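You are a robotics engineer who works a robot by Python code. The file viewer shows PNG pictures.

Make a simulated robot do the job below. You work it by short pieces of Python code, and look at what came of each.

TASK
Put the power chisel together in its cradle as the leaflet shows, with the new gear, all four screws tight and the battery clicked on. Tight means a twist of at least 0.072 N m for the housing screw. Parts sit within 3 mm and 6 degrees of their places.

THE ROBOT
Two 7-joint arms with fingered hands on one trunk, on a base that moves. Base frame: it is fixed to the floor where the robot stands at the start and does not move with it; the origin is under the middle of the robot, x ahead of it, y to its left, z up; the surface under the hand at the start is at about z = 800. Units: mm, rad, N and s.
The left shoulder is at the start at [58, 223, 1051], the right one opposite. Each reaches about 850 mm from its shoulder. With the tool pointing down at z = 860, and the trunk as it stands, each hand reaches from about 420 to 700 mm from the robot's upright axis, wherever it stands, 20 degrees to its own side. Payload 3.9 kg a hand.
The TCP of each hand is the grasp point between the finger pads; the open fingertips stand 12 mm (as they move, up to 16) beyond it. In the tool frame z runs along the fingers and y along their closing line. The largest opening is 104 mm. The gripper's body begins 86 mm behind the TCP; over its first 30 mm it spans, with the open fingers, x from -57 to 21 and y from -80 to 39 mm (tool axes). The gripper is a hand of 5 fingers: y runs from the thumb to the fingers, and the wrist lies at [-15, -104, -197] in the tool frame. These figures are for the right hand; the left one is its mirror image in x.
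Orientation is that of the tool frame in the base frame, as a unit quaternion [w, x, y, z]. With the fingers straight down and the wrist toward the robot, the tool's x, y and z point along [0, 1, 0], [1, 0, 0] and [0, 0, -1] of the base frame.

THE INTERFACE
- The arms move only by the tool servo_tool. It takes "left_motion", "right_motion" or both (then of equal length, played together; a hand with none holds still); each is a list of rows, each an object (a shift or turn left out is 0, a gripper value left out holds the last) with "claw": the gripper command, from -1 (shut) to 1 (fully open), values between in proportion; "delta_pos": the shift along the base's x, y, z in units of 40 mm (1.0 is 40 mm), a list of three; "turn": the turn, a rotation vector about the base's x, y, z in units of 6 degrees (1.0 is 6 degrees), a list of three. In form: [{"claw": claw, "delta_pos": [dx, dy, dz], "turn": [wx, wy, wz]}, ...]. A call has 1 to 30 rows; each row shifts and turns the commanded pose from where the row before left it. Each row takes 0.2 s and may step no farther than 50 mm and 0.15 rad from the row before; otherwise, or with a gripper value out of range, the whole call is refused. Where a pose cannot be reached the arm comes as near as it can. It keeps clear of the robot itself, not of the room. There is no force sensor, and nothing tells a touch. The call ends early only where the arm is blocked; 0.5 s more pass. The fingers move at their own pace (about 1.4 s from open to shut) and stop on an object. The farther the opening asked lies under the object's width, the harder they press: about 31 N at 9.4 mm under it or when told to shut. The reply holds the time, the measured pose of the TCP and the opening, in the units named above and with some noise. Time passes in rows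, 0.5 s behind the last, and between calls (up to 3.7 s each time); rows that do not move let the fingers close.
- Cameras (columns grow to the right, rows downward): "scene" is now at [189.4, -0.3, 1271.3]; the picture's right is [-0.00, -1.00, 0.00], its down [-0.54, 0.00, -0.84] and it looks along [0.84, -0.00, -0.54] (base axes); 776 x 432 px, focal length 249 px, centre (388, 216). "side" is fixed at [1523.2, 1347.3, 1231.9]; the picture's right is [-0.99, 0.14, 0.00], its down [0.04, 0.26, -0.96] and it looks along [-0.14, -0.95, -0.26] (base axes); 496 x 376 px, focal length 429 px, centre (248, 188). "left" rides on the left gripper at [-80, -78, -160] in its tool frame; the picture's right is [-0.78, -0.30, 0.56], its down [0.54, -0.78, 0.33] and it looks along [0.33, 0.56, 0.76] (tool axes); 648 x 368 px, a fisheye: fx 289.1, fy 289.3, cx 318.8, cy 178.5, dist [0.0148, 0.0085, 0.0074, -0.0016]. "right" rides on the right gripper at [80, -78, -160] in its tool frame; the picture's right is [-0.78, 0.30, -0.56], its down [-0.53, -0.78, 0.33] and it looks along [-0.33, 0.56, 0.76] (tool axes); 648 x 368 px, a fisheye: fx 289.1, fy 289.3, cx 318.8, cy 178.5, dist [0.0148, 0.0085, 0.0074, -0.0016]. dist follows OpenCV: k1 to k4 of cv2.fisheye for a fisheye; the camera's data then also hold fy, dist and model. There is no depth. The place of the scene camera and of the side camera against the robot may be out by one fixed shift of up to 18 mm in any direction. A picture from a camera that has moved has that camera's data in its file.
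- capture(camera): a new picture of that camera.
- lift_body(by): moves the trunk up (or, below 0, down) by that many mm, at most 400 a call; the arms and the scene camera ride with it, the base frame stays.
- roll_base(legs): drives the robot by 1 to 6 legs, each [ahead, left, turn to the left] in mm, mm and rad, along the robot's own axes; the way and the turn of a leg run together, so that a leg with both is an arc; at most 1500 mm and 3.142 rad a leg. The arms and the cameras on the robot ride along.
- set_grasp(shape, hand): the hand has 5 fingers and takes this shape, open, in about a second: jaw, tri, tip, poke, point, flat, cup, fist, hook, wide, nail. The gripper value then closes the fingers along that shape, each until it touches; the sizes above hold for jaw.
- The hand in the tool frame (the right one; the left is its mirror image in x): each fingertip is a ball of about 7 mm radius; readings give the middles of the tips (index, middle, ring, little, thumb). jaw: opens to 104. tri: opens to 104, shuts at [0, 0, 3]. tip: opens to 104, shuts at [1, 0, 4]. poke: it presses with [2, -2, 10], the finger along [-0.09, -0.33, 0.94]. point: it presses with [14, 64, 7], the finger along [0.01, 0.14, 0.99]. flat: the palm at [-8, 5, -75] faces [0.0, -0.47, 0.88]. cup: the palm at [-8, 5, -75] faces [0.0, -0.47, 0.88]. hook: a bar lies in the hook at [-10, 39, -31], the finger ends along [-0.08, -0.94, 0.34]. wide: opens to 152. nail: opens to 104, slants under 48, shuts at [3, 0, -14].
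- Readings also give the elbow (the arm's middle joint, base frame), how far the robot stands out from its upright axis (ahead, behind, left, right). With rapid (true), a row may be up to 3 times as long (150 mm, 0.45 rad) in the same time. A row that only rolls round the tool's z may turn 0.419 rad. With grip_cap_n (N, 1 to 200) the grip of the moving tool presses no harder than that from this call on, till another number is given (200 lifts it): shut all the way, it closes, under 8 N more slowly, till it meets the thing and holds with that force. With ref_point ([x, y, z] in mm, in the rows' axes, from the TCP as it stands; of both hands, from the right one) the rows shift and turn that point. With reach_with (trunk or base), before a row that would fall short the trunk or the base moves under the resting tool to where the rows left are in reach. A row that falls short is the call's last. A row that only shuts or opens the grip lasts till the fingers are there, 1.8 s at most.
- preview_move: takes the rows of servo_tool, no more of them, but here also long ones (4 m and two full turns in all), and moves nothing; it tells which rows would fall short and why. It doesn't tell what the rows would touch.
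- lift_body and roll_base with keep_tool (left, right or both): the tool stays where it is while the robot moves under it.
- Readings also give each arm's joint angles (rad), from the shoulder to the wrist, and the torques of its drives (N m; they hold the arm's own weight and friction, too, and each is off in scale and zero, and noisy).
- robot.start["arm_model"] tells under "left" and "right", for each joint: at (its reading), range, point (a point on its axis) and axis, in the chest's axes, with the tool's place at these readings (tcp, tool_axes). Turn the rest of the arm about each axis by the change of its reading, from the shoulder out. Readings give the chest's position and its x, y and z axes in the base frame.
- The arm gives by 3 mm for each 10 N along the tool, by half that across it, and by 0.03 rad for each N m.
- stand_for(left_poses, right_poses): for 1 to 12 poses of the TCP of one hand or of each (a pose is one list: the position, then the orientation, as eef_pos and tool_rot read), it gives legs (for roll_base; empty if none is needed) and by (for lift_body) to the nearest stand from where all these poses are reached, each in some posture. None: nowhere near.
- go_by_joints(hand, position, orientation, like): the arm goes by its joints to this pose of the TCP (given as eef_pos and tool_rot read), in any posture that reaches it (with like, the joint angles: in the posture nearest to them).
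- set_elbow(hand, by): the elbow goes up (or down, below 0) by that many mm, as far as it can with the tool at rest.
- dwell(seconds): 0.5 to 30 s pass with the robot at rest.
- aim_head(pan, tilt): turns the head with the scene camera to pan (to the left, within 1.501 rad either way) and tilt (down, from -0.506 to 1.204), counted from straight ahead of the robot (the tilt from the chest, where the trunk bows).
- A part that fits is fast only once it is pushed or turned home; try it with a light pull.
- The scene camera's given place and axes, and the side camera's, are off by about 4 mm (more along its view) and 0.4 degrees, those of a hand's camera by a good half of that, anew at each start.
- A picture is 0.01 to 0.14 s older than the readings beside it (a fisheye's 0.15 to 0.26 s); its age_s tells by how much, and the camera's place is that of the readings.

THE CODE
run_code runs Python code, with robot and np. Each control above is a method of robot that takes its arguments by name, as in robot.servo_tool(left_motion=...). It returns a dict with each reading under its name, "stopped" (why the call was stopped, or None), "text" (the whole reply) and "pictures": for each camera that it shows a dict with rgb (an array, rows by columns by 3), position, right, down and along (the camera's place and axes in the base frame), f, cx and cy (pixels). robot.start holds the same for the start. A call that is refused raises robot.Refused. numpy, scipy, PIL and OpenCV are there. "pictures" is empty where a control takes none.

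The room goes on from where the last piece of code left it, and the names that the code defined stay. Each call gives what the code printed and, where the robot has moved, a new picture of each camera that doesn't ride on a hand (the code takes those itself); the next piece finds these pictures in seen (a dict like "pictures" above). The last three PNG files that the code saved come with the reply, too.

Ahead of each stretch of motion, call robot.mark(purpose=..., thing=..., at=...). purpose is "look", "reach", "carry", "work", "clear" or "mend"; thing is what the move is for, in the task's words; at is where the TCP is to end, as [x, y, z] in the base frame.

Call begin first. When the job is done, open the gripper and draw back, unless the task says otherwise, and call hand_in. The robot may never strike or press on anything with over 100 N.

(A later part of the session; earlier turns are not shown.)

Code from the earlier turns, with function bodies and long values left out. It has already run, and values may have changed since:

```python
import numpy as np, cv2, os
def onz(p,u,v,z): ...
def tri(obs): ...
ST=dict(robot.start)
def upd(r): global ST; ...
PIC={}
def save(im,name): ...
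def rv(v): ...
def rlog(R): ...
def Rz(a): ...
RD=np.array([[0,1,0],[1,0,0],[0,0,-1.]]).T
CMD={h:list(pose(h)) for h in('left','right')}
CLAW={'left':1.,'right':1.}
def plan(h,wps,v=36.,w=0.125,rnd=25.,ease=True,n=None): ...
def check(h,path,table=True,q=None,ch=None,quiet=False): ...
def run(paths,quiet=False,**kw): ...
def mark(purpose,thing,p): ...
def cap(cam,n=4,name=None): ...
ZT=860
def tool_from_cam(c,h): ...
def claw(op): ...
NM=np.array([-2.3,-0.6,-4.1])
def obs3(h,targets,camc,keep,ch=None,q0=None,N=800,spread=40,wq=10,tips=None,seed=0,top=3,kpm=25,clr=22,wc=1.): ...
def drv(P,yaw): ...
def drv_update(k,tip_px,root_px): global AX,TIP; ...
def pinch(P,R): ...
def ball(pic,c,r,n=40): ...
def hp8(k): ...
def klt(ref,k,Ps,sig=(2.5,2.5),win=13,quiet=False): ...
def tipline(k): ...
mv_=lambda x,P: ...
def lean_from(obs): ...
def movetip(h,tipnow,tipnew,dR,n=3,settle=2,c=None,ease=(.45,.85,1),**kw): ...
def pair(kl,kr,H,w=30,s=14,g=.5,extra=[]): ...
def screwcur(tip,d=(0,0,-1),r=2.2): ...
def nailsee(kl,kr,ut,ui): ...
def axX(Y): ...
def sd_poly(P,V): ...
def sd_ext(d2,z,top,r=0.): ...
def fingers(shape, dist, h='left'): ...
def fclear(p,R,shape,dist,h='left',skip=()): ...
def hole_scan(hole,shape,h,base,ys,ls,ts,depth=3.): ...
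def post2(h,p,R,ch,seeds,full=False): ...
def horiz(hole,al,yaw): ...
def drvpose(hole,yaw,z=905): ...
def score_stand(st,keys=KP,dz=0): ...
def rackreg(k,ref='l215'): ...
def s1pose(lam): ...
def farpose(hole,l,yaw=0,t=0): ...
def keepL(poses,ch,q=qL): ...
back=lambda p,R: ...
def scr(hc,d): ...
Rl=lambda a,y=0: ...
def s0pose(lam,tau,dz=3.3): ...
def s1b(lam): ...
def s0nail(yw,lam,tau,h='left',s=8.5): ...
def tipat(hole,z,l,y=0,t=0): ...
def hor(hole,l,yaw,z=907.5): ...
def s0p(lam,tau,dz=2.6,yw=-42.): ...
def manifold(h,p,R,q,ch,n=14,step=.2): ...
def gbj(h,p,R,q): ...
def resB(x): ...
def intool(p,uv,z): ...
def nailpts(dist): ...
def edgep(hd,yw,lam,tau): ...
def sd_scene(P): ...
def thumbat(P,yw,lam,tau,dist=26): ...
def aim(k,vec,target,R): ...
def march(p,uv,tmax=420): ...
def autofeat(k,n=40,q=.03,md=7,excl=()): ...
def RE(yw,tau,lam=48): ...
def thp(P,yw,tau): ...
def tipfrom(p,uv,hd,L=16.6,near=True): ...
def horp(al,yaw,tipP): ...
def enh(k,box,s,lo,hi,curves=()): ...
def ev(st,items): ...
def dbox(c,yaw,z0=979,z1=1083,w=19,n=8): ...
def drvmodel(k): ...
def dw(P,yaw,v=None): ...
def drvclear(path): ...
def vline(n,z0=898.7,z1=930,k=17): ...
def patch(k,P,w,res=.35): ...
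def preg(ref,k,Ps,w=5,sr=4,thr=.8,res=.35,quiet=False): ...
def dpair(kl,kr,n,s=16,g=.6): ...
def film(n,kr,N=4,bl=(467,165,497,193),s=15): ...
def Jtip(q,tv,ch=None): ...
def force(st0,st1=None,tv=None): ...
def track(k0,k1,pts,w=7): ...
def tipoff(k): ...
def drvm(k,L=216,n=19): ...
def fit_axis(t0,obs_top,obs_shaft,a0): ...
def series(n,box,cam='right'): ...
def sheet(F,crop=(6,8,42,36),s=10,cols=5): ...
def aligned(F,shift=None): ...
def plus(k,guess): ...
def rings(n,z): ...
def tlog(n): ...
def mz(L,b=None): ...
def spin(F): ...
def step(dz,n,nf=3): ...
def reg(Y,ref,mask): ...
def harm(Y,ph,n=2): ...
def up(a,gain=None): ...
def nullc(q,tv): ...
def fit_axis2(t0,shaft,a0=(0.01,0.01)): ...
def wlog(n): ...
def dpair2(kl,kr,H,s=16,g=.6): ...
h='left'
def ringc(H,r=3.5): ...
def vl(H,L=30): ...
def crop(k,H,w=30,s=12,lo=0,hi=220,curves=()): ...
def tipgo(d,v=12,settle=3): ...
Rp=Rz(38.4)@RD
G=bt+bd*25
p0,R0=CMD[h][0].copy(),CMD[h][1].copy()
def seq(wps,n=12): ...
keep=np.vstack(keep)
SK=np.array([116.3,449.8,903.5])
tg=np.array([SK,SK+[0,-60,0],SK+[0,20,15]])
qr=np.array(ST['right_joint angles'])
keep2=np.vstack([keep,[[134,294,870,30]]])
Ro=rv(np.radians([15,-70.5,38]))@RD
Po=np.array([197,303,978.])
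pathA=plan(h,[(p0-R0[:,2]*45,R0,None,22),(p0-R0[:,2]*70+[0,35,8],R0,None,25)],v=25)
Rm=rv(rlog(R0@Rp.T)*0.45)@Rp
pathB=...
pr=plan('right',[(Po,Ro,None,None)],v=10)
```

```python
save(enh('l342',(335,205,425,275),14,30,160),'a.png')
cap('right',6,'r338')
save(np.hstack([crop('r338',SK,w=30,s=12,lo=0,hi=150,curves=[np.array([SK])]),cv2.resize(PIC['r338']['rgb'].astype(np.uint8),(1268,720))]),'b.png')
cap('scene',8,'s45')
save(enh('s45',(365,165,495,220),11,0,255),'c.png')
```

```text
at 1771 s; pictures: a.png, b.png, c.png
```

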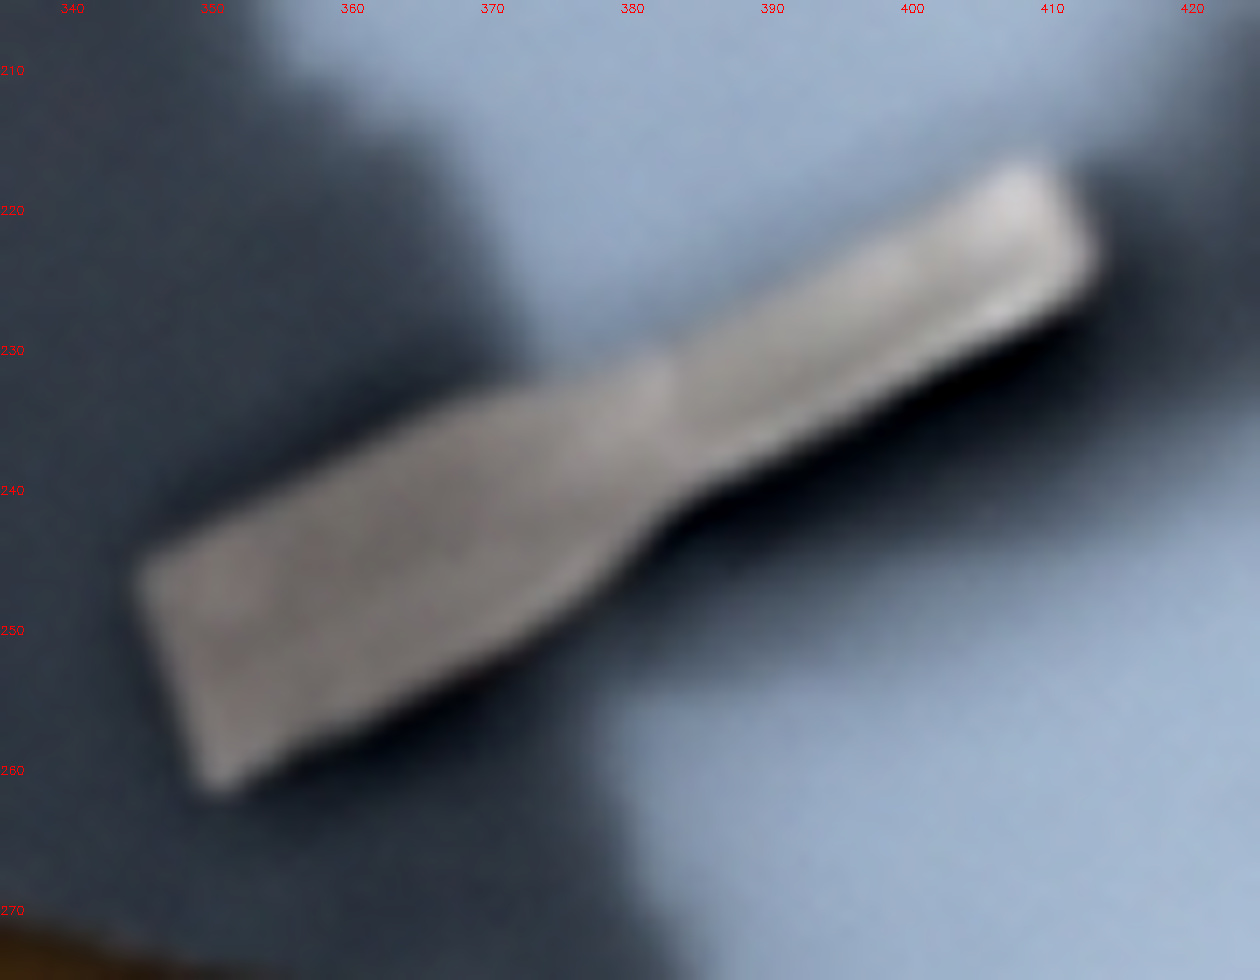

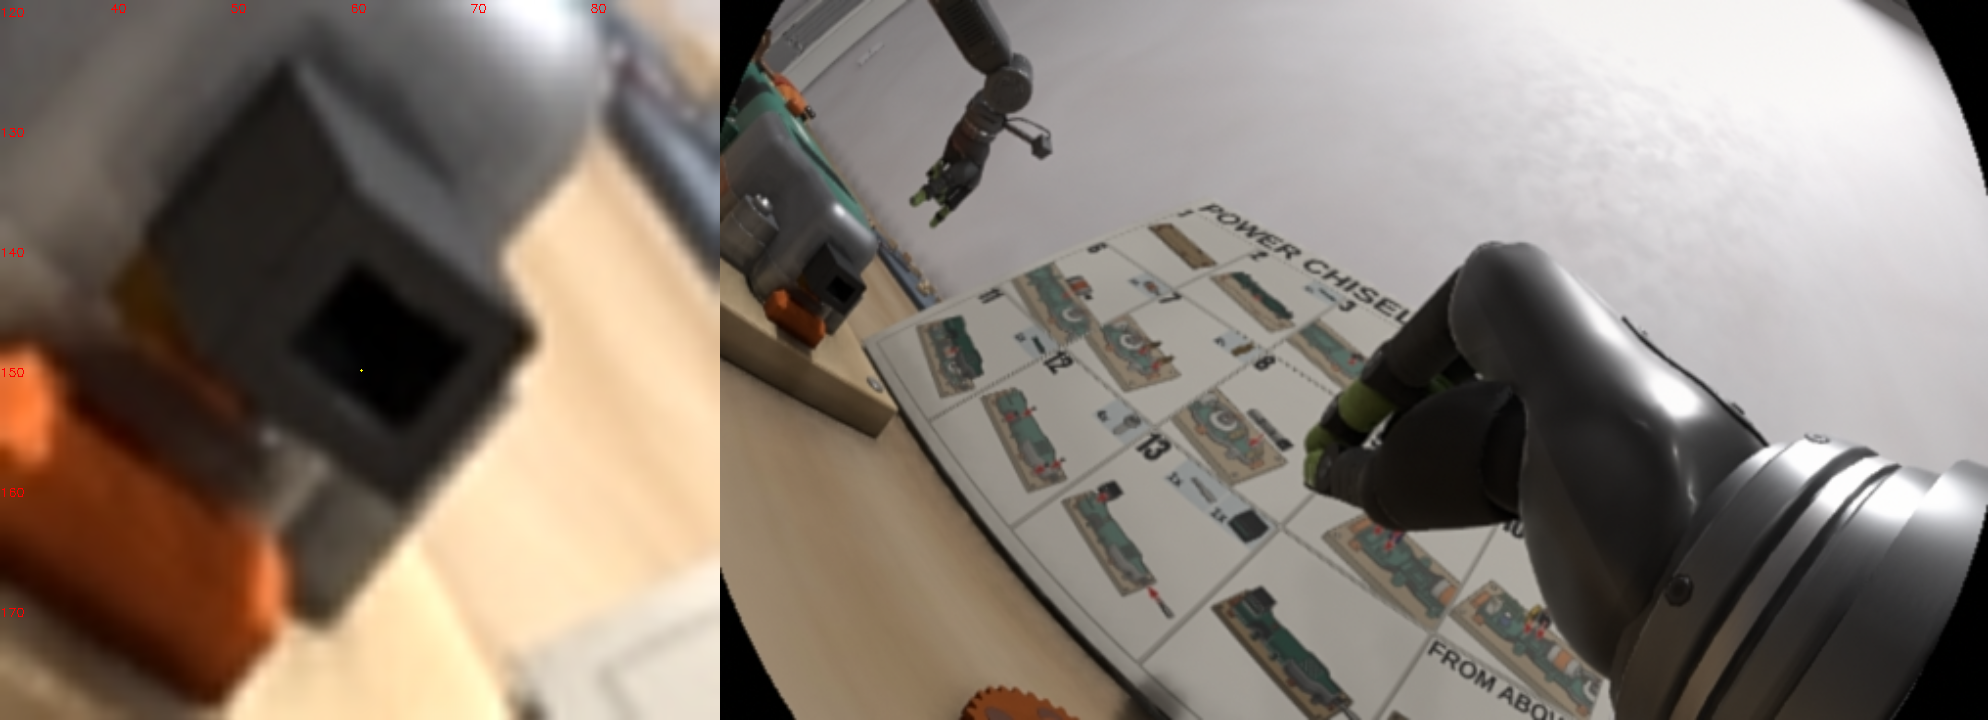

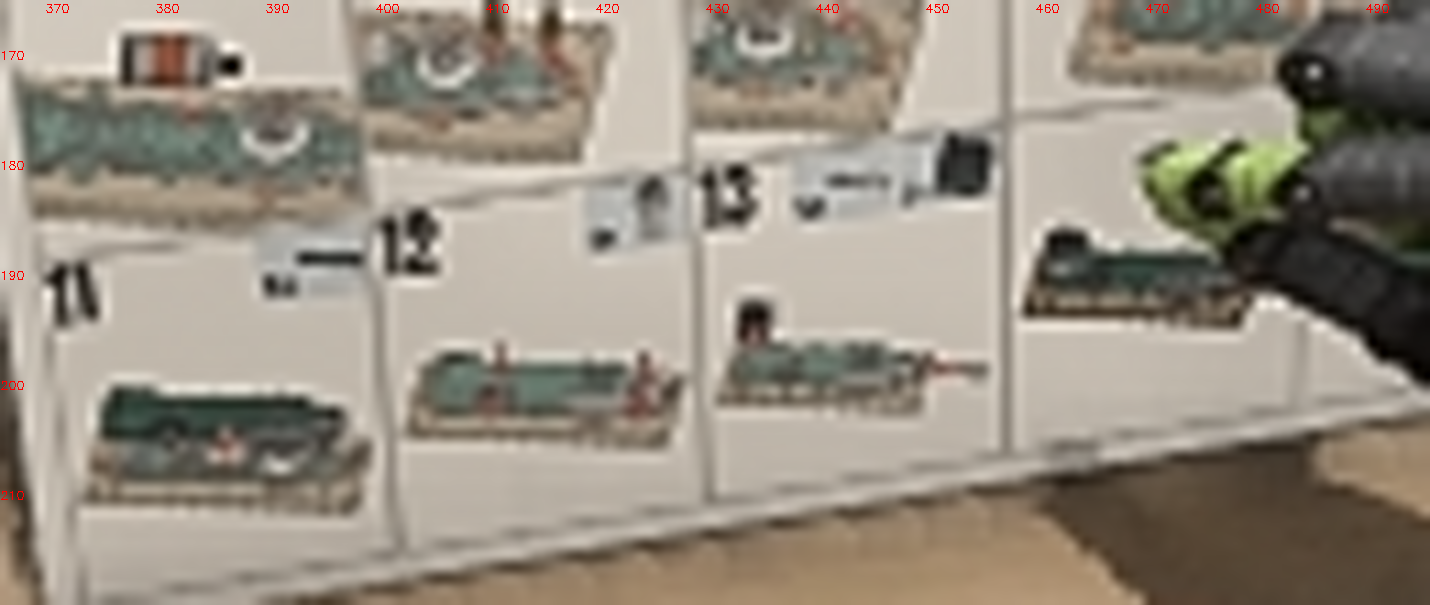

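```python
print(ST['time'], ST['left_shape'], ST['left_opening'], CMD['left'][0], CLAW)
pts=[(344.3,246.0),(349.8,262.3),(409.3,215.8),(413.8,223.2)]
sd=[(126.3,274.8),(135.8,274.8),(136.8,256.8),(141.5,257.2)]
for (u,v),(u2,v2) in zip(pts,sd):
    print(tri([(PIC['l342'],u,v),(PIC['d45'],u2,v2)]))
for z in (874,876,878):
    print(z,[np.round(onz(PIC['l342'],u,v,z)[:2],1).tolist() for u,v in pts+[(368,233),(374,249.5),(382.5,229.8),(385,239.5)]])
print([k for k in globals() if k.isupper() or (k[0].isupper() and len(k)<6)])
print(ZT, NM)
```

```text
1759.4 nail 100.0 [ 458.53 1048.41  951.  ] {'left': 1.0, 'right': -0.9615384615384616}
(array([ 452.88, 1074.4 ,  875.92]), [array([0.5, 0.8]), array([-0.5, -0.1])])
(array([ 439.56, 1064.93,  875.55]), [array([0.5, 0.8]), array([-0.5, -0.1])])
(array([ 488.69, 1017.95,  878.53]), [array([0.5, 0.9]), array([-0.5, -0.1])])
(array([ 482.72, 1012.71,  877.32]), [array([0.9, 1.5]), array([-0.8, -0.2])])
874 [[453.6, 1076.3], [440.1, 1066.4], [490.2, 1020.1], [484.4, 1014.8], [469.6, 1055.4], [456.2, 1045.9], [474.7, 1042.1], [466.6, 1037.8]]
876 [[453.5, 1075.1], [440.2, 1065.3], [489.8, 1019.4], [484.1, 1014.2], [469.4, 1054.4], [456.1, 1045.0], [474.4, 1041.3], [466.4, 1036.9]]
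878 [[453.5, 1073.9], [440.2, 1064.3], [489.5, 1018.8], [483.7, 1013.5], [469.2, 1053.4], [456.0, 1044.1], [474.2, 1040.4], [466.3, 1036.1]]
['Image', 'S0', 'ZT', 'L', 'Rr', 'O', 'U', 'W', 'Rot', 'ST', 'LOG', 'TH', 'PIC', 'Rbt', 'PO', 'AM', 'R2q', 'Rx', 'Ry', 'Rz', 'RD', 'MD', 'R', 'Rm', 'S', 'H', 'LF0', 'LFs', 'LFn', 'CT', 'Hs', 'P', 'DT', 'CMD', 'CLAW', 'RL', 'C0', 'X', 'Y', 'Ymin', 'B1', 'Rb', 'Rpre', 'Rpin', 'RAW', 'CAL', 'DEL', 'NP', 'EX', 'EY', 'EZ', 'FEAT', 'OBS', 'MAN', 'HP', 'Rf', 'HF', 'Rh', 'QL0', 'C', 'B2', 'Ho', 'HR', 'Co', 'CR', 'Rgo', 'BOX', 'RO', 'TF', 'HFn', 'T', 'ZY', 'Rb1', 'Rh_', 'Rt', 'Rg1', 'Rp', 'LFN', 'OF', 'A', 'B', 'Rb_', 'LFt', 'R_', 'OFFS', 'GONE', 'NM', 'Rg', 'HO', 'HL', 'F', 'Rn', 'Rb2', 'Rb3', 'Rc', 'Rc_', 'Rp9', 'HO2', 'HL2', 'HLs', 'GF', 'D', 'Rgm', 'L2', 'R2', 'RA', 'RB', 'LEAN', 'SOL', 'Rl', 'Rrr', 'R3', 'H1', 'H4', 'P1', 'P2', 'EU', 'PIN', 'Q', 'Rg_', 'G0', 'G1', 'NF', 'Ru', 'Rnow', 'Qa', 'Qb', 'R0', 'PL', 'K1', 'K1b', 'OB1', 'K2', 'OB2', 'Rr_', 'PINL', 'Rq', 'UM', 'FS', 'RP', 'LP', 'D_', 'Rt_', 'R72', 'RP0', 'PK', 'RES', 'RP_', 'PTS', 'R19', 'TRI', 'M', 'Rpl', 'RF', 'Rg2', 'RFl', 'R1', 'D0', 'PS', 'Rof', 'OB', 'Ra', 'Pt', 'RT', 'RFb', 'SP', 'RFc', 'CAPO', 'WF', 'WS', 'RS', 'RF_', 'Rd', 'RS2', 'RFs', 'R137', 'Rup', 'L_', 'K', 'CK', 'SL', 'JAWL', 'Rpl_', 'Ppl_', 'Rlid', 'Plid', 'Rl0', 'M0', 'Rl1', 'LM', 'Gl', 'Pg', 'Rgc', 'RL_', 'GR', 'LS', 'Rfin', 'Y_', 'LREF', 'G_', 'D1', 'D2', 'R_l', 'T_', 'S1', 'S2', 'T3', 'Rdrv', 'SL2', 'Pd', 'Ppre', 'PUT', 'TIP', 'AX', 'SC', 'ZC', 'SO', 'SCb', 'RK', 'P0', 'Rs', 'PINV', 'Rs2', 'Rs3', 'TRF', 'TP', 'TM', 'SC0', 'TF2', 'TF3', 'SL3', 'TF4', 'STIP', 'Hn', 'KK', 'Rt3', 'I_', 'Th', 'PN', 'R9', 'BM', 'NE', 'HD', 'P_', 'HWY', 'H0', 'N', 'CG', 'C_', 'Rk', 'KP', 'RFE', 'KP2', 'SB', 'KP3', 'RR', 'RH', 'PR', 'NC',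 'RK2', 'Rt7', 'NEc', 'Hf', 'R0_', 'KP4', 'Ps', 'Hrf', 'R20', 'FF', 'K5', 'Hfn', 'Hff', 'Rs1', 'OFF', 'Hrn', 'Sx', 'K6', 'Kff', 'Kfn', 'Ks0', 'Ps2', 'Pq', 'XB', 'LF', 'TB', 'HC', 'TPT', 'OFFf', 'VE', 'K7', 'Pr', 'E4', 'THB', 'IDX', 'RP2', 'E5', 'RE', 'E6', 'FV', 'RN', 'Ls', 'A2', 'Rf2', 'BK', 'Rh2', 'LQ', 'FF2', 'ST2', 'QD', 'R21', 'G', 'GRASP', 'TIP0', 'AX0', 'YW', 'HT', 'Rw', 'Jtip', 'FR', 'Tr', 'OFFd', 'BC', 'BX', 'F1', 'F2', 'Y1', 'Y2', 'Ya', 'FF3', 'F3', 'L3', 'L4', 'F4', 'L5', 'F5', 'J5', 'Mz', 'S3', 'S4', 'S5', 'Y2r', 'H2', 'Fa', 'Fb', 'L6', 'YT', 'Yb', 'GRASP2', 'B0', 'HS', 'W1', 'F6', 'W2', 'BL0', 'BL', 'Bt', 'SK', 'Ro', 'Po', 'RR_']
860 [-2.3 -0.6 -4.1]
at 1771 s; pictures: none, as the robot has not moved
```

```python
a=np.hstack([enh('d45',(50,300,90,335),12,0,230),enh('d45',(220,210,260,245),12,0,230)])
b=np.hstack([enh('s45',(125,180,165,215),12,0,230),enh('s45',(280,160,320,195),12,0,230)])
save(np.vstack([a,b]),'a.png')
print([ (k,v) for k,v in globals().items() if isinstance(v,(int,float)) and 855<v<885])
```

```text
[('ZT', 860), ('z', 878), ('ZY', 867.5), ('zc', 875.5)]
at 1771 s; pictures: a.png
```

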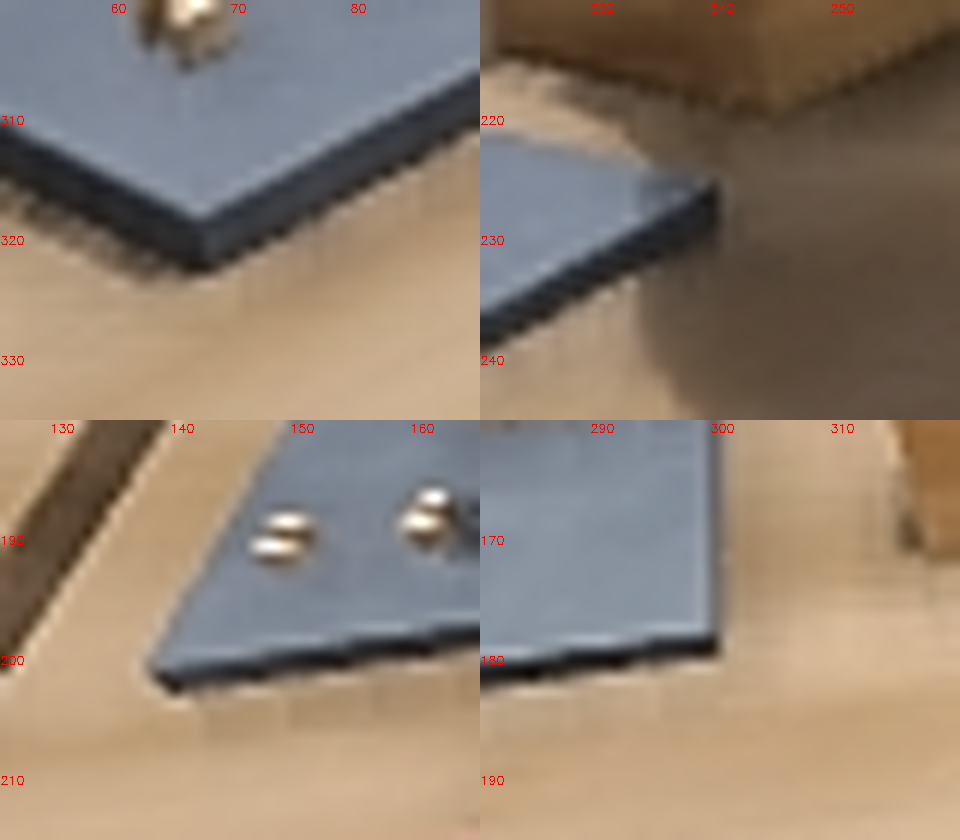

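```python
print(tri([(PIC['d45'],67,318.3),(PIC['s45'],137,200.3)]), tri([(PIC['d45'],67,323),(PIC['s45'],139.3,203)]))
print(tri([(PIC['d45'],240,225),(PIC['s45'],299,177.5)]), tri([(PIC['d45'],240,228.3),(PIC['s45'],299.8,179.5)]))
bt=np.array([446.85,1070.2,876.]); bd=np.array([np.cos(np.radians(-53)),np.sin(np.radians(-53)),0])
Rp=Rz(37)@RD
G=bt+bd*22
print(G)
pt,Rt=tool_from_cam(PIC['l342'],'left'); print(pt-CMD[h][0], np.degrees(rlog(Rt@CMD[h][1].T)))
off=pt-CMD[h][0]
Pn=G-Rp@np.array([-2.3,-0.6,0])-off; Pn[2]=893-off[2]
pth=plan(h,[(Pn,Rp,claw(27),10)],v=10)
print(len(pth))
run({h:pth+[pth[-1]]*2},grip_cap_n=40)
print(ST['left_fingertips'])
base=dict(ST)
cap('left',4,'l343')
pt,Rt=tool_from_cam(PIC['l343'],'left'); print(pt)
save(enh('l343',(280,120,440,240),8,20,170,[np.array([G,bt])]),'a.png')
```

```text
(array([ 423.45, 1208.42,  872.91]), [array([-0.1, -0.1]), array([0. , 0.1])]) (array([ 423.1 , 1208.96,  864.13]), [array([0.5, 0.8]), array([-0.2, -0.4])])
(array([435.08, 754.93, 868.93]), [array([0.1, 0.1]), array([-0. , -0.1])]) (array([435.23, 754.71, 860.57]), [array([0.1, 0.1]), array([-0. , -0.1])])
[ 460.09 1052.63  876.  ]
[-0.57  1.83 -0.18] [ 0.07  0.13 -0.13]
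8
left at [ 459.12 1053.28  893.9 ] rot [-0.07  0.41 37.32] err [-0.64  0.28  0.72] [-0.2, 0.36, 0.32] open 26.3 q [ 56.  68. -56.  46.  52. -56.  52.] elbow [  65. 1004. 1137.] t 1775.4
[[-2.7, 18.0, -14.1], [9.3, -4.2, -48.0], [25.3, -7.0, -55.4], [36.2, -8.1, -62.0], [-2.4, -21.0, -16.4]]
[ 458.8  1053.8   893.12]
at 1778 s; pictures: scene, side, a.png
```

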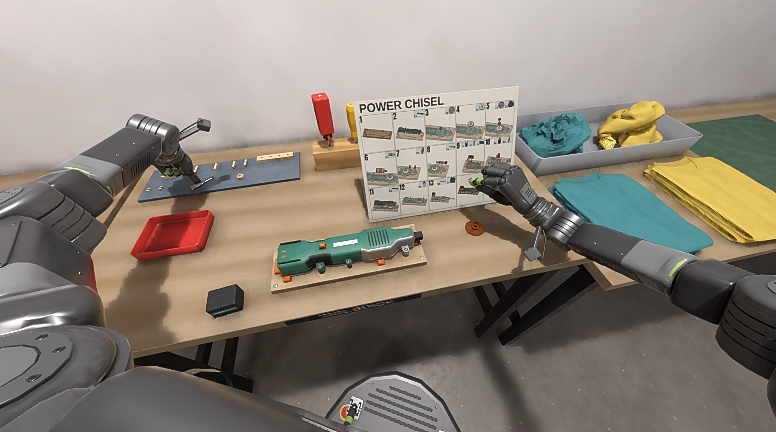

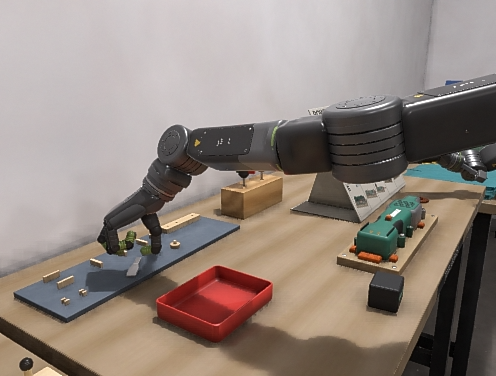

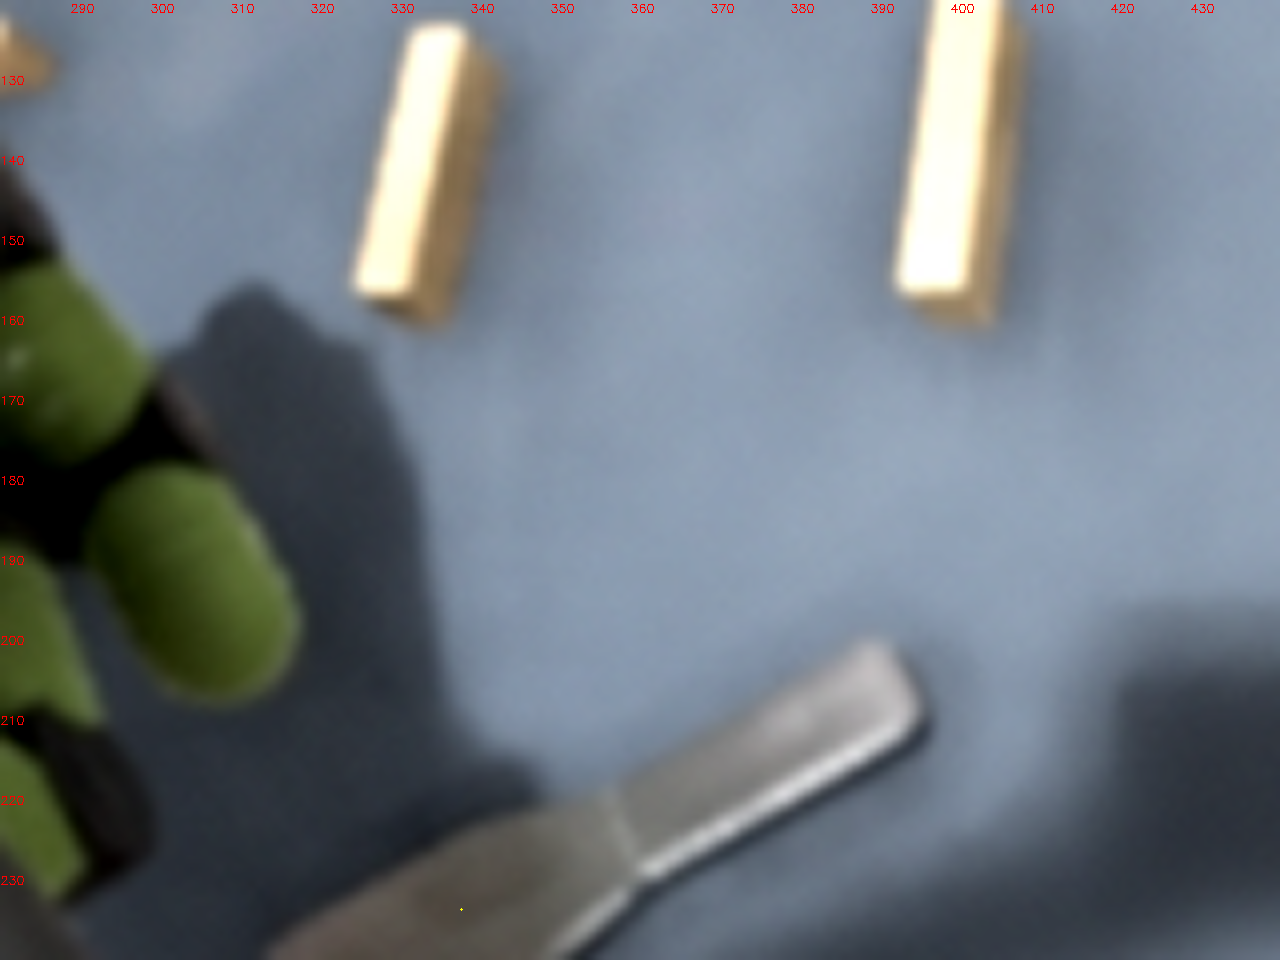

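```python
save(enh('l343',(300,190,400,275),12,20,150,[np.array([G,bt])]),'a.png')
```

```text
at 1778 s; pictures: a.png
```

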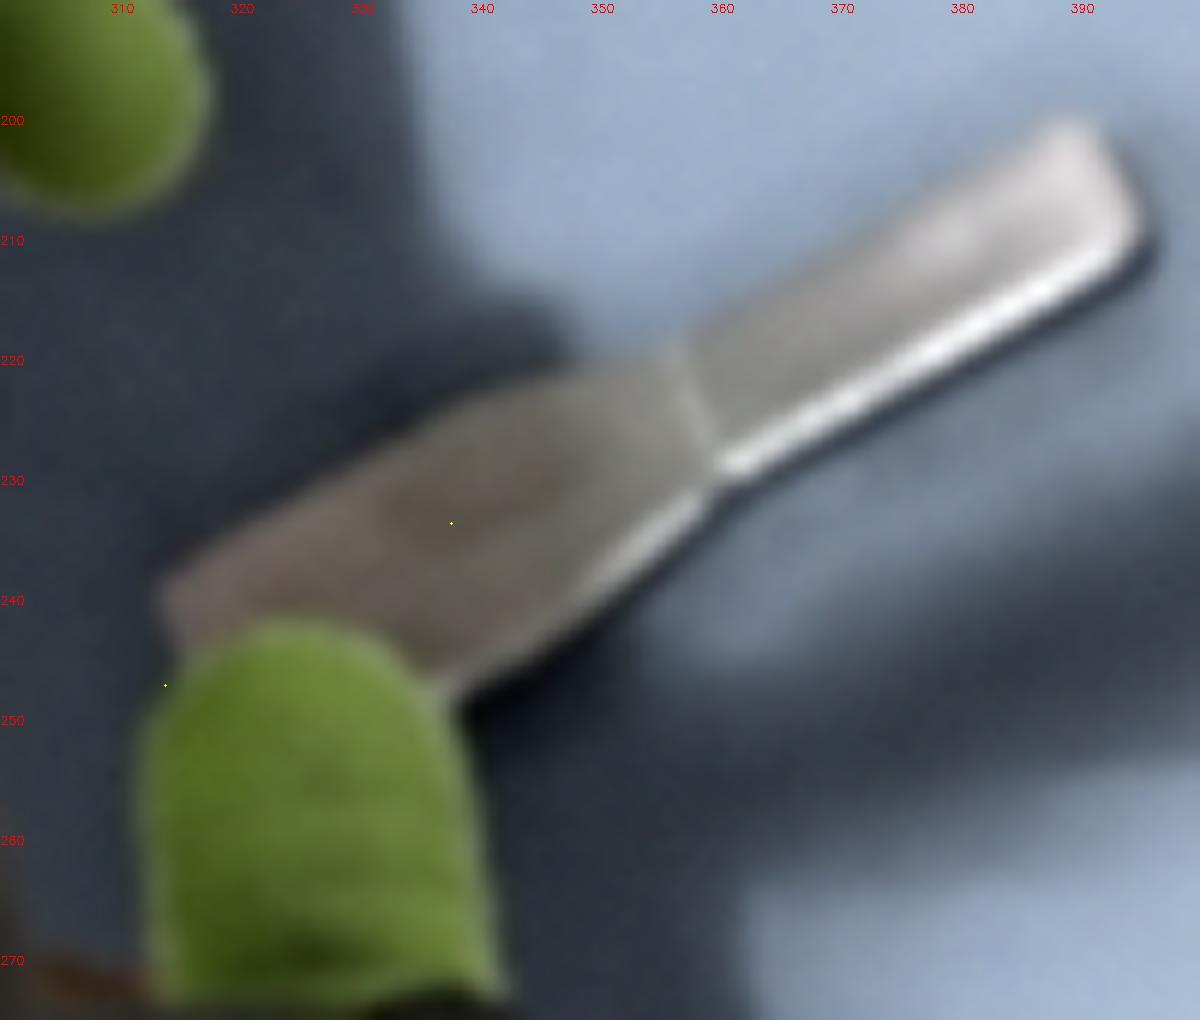

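```python
print(tri([(PIC['l342'],344.3,246.0),(PIC['l343'],312.7,239.3)]), tri([(PIC['l342'],409.3,215.8),(PIC['l343'],390,199.3)]), tri([(PIC['l342'],413.8,223.2),(PIC['l343'],395.7,209)]))
for z in (872,874,876):
    Q_=np.array([onz(PIC['l343'],u,v,z) for u,v in [(312.7,239.3),(338,223.5),(345,244.3),(337.5,249),(355.5,218.5),(360.3,229.5),(390,199.3),(395.5,208.5)]])
    print(z, np.round((Q_-pt)@Rt,1)[:,:2].tolist())
```

```text
(array([ 453.45, 1083.67,  861.34]), [array([-0.1,  0.5]), array([ 0.2, -0.6])]) (array([ 492.84, 1025.25,  859.34]), [array([-0.1,  0.1]), array([ 0.1, -0.1])]) (array([ 487.4 , 1021.51,  853.78]), [array([-0.2,  0.2]), array([ 0.3, -0.3])])
872 [[21.3, 8.5], [-3.1, 9.2], [-2.4, -7.9], [4.4, -8.2], [-17.2, 5.4], [-17.3, -3.8], [-45.7, 4.2], [-46.2, -3.8]]
874 [[20.2, 7.6], [-4.0, 8.2], [-3.2, -8.6], [3.5, -9.0], [-17.9, 4.5], [-18.0, -4.6], [-46.1, 3.3], [-46.6, -4.6]]
876 [[19.0, 6.6], [-4.8, 7.2], [-4.1, -9.4], [2.5, -9.8], [-18.6, 3.5], [-18.7, -5.5], [-46.5, 2.4], [-47.0, -5.4]]
at 1778 s; pictures: none, as the robot has not moved
```

```python
p0,R0=CMD[h][0].copy(),CMD[h][1].copy()
sh=R0@np.array([3.5,0.7,0])
c=CLAW[h]
pth=[(p0+sh*0.7+[0,0,-7],R0,c),(p0+sh+[0,0,-15],R0,c),(p0+sh+[0,0,-21],R0,c),(p0+sh+[0,0,-24],R0,c),(p0+sh+[0,0,-26.5],R0,c)]
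run({h:pth})
print(force(base,tv=np.array([-2.5,0,-5.]))[0], ST['left_fingertips'])
cap('left',1,'l344')
save(enh('l344',(270,160,400,275),9,20,150),'a.png')
```

```text
left at [ 457.84 1056.03  866.9 ] rot [-0.07  0.41 37.32] err [-0.37 -0.18  0.22] [-0.2, 0.36, 0.32] open 27.7 q [ 53.  66. -56.  43.  52. -53.  52.] elbow [  66.  999. 1128.] t 1781.1
[-1.  -0.4  1.4] [[-2.2, 21.4, -13.9], [9.5, -3.8, -47.4], [25.1, -7.9, -55.4], [36.2, -8.1, -62.0], [-2.3, -21.6, -14.8]]
at 1782 s; pictures: scene, side, a.png
```

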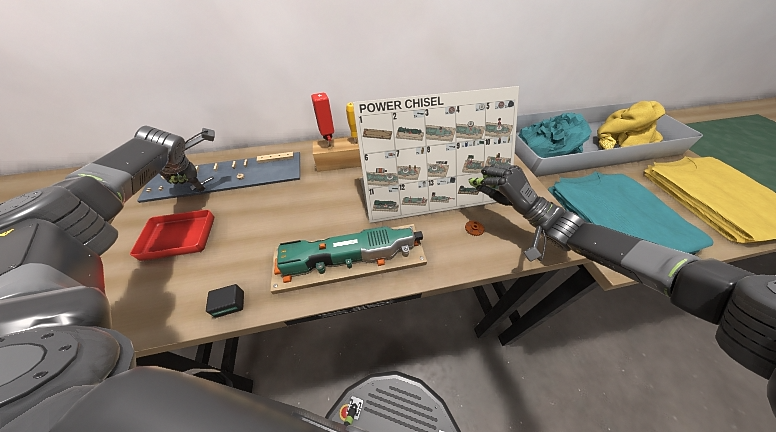

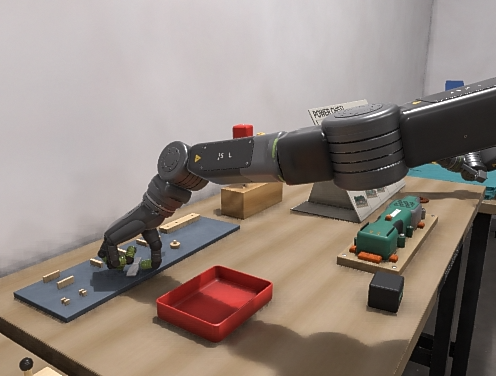

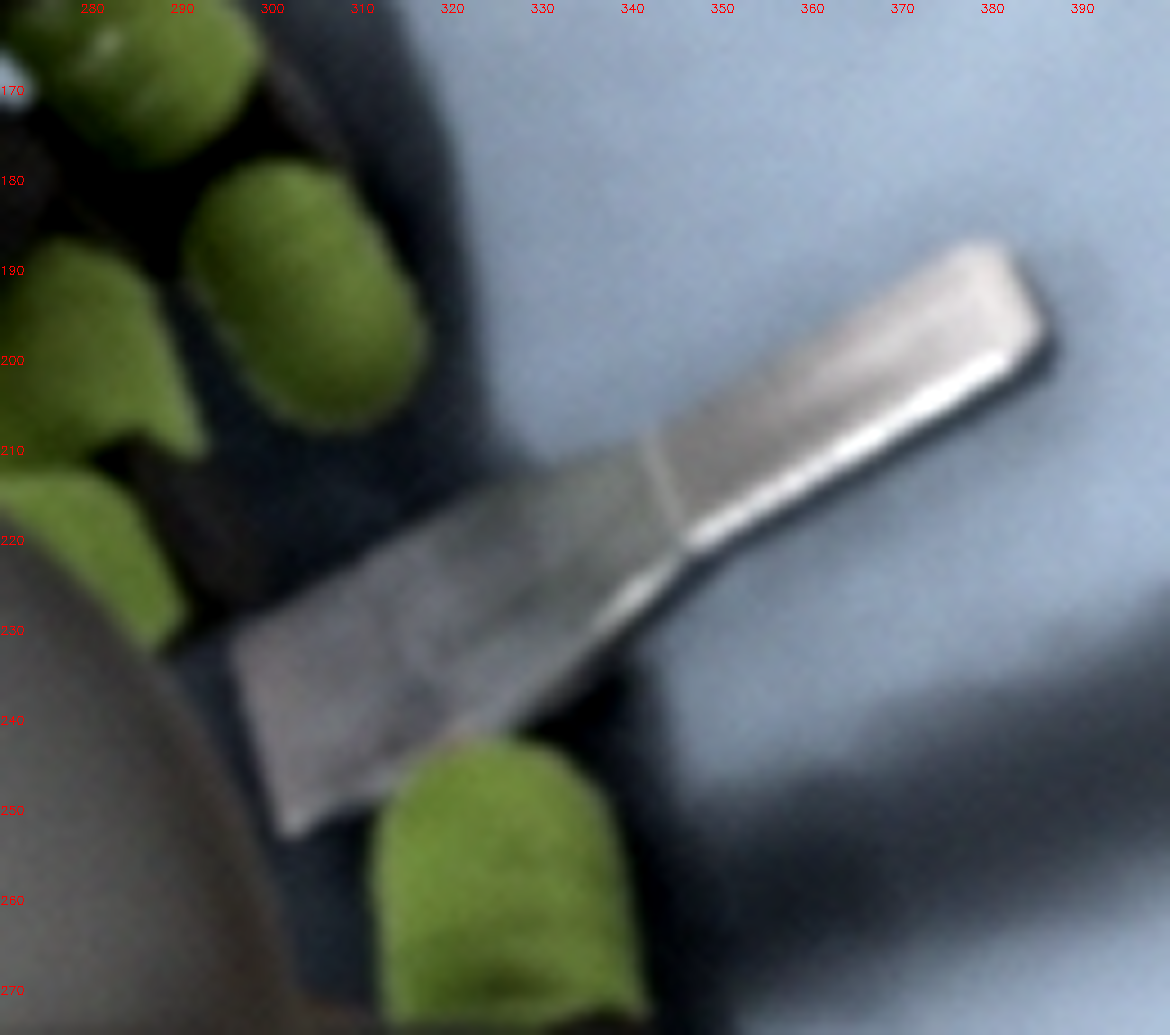

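```python
for a_,b_ in [((312.7,239.3),(295,231.8)),((390,199.3),(379.7,185.8)),((395.5,208.5),(386,196.5))]:
    print(tri([(PIC['l343'],*a_),(PIC['l344'],*b_)]))
p0,R0=CMD[h][0].copy(),CMD[h][1].copy()
run({h:[(p0+[0,0,-2.5],R0,c)]})
print(force(base,tv=np.array([-2.5,0,-5.]))[0], ST['left_fingertips'])
cap('left',1,'l345')
save(enh('l345',(270,160,400,275),9,20,150),'a.png')
```

```text
(array([ 453.22, 1078.38,  868.41]), [array([ 0.3, -0.7]), array([-0.3,  0.7])])
(array([ 488.56, 1017.09,  877.97]), [array([ 0.5, -0.4]), array([-0.6,  0.5])])
(array([ 483.64, 1013.78,  873.64]), [array([ 0.4, -0.4]), array([-0.5,  0.4])])
left at [ 458.64 1056.49  865.5 ] rot [-0.07  0.41 37.32] err [0.44 0.28 1.32] [-0.2, 0.36, 0.32] open 27.7 q [ 53.  65. -56.  42.  52. -52.  52.] elbow [  70.  994. 1128.] t 1784.6
[-0.2 -0.4  0.7] [[-2.2, 21.4, -13.9], [9.5, -3.8, -47.4], [25.1, -7.9, -55.4], [36.2, -8.1, -62.0], [-2.3, -21.6, -14.8]]
at 1785 s; pictures: scene, side, a.png
```

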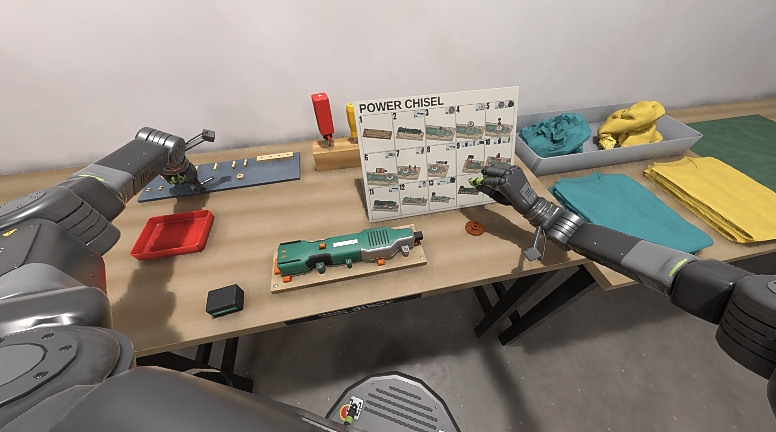

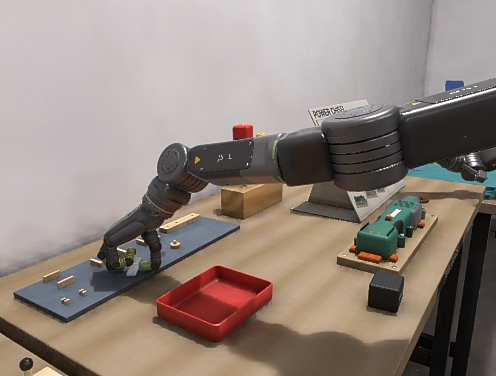

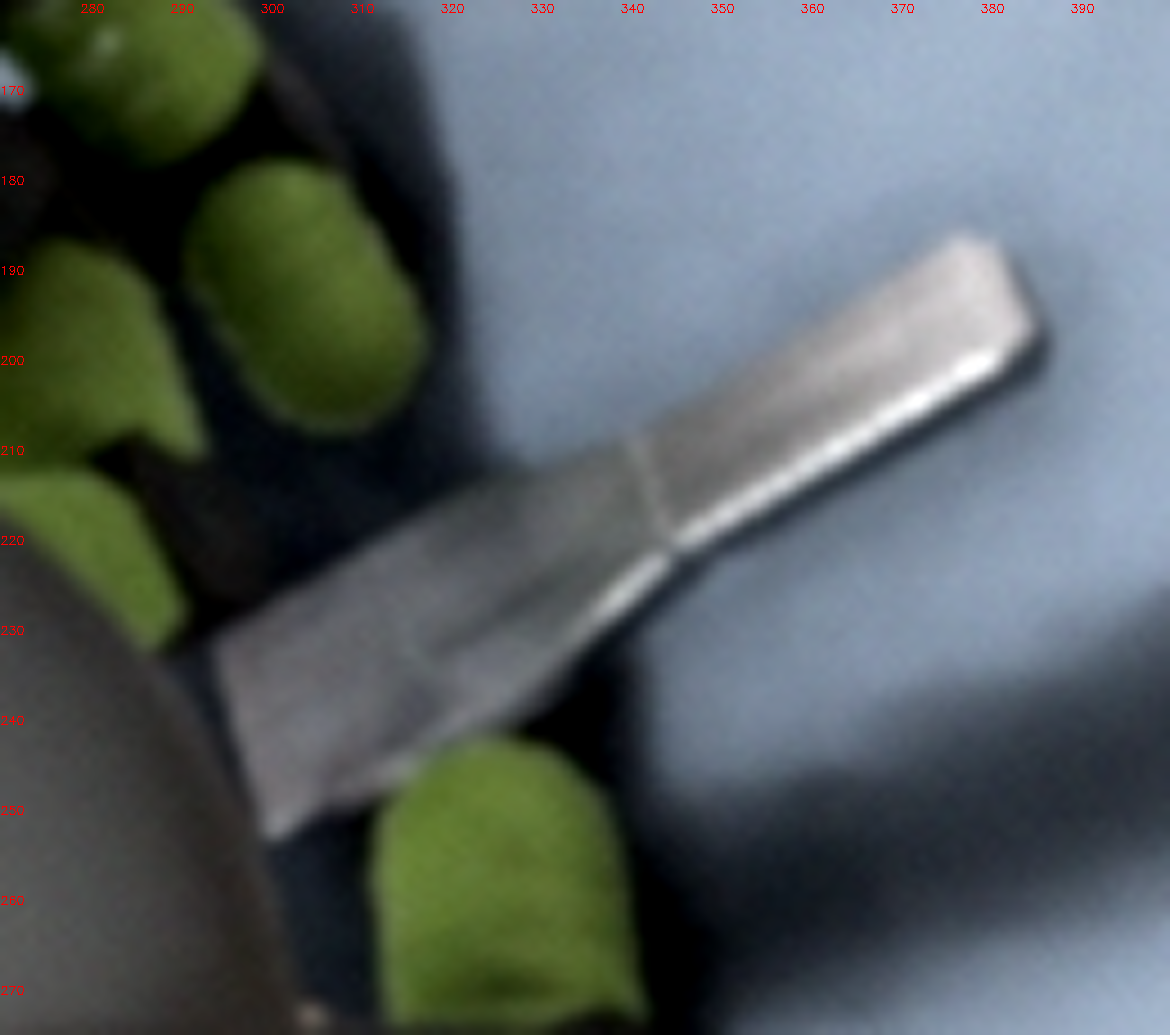

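```python
p0,R0=CMD[h][0].copy(),CMD[h][1].copy()
run({h:[(p0+[0,0,-3],R0,c)]})
print(force(base,tv=np.array([-2.5,0,-5.]))[0], ST['left_fingertips'])
cap('left',1,'l346')
save(enh('l346',(270,160,400,275),9,20,150),'a.png')
```

```text
left at [ 458.48 1057.42  863.7 ] rot [-0.06  0.15 37.32] err [0.27 1.2  2.52] [-0.1, 0.12, 0.32] open 28.1 q [ 53.  65. -56.  42.  52. -52.  52.] elbow [  69. 1000. 1127.] t 1787.9
[-0.2 -0.4  4. ] [[-2.2, 21.4, -13.9], [9.5, -3.8, -47.4], [25.1, -7.9, -55.4], [36.2, -8.1, -62.0], [-2.3, -21.6, -14.8]]
at 1789 s; pictures: scene, side, a.png
```

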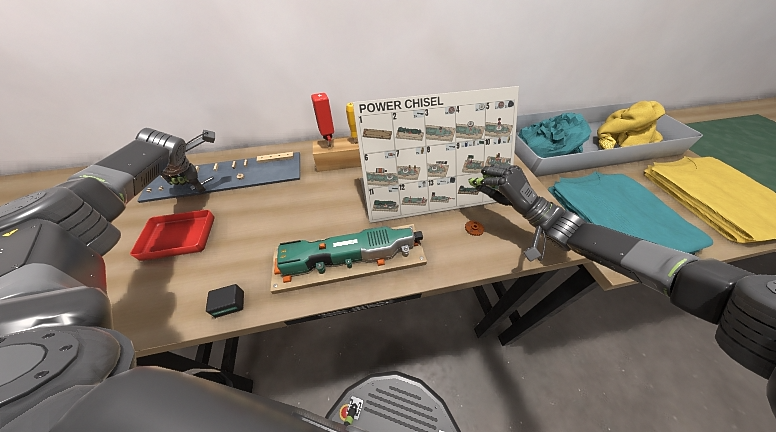

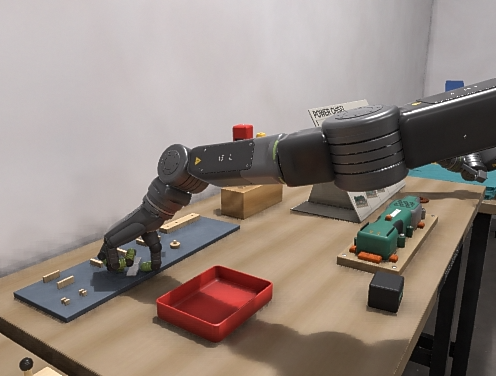

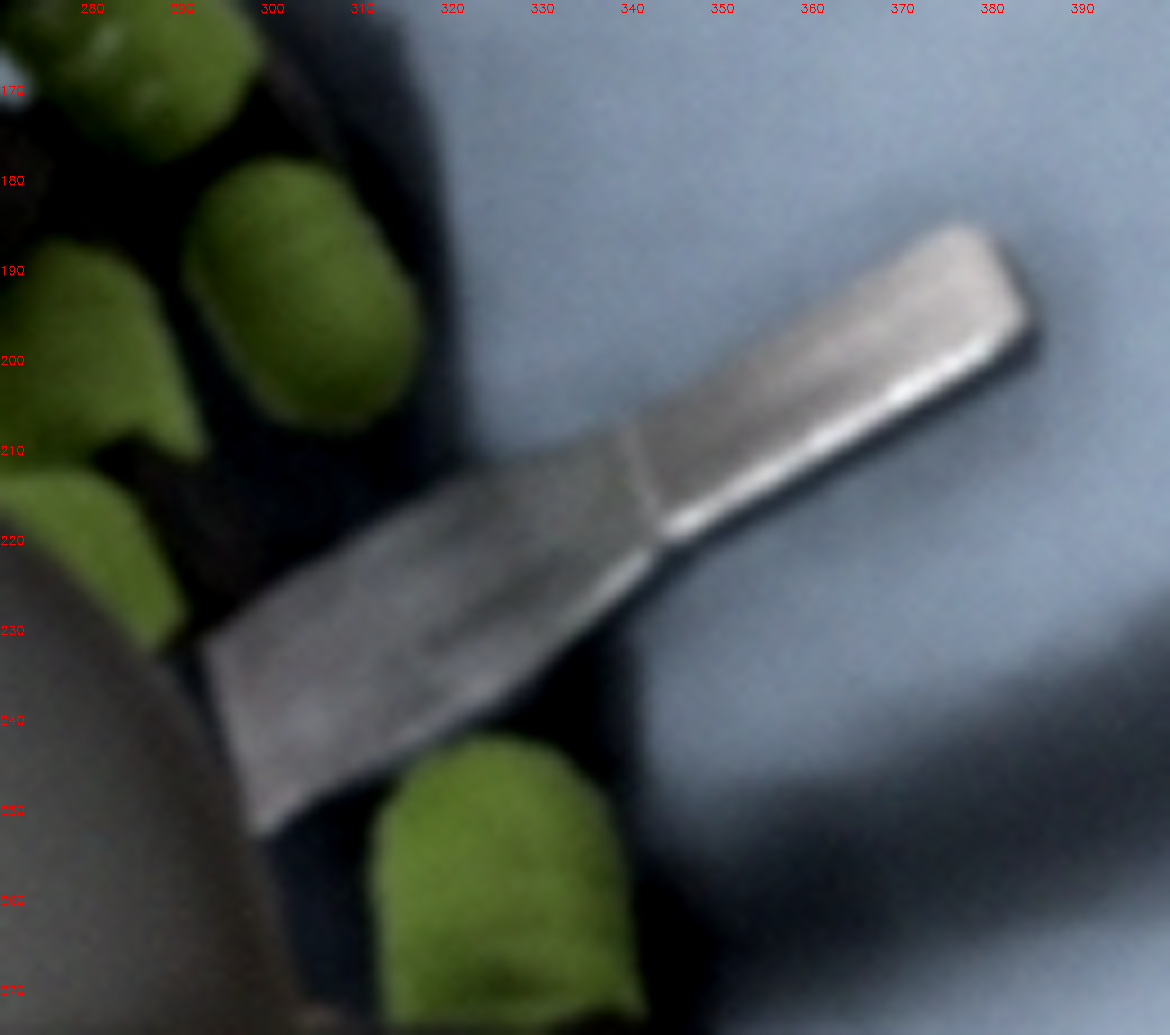

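```python
p0,R0=CMD[h][0].copy(),CMD[h][1].copy()
run({h:[(p0,R0,-1)]},grip_cap_n=6)
print(ST['left_fingertips'])
cap('left',1,'l347')
save(enh('l347',(270,160,400,275),9,20,150),'a.png')
```

```text
left at [ 457.06 1057.35  863.9 ] rot [-0.06  0.15 37.32] err [-1.15  1.13  2.72] [-0.1, 0.12, 0.32] open 12.2 q [ 53.  65. -56.  42.  52. -52.  52.] elbow [  69. 1000. 1127.] t 1791.8
[[-2.9, 12.2, -12.9], [9.5, -3.8, -47.4], [25.1, -7.9, -55.4], [36.2, -8.1, -62.0], [-3.1, -15.9, -15.6]]
at 1793 s; pictures: scene, side, a.png
```

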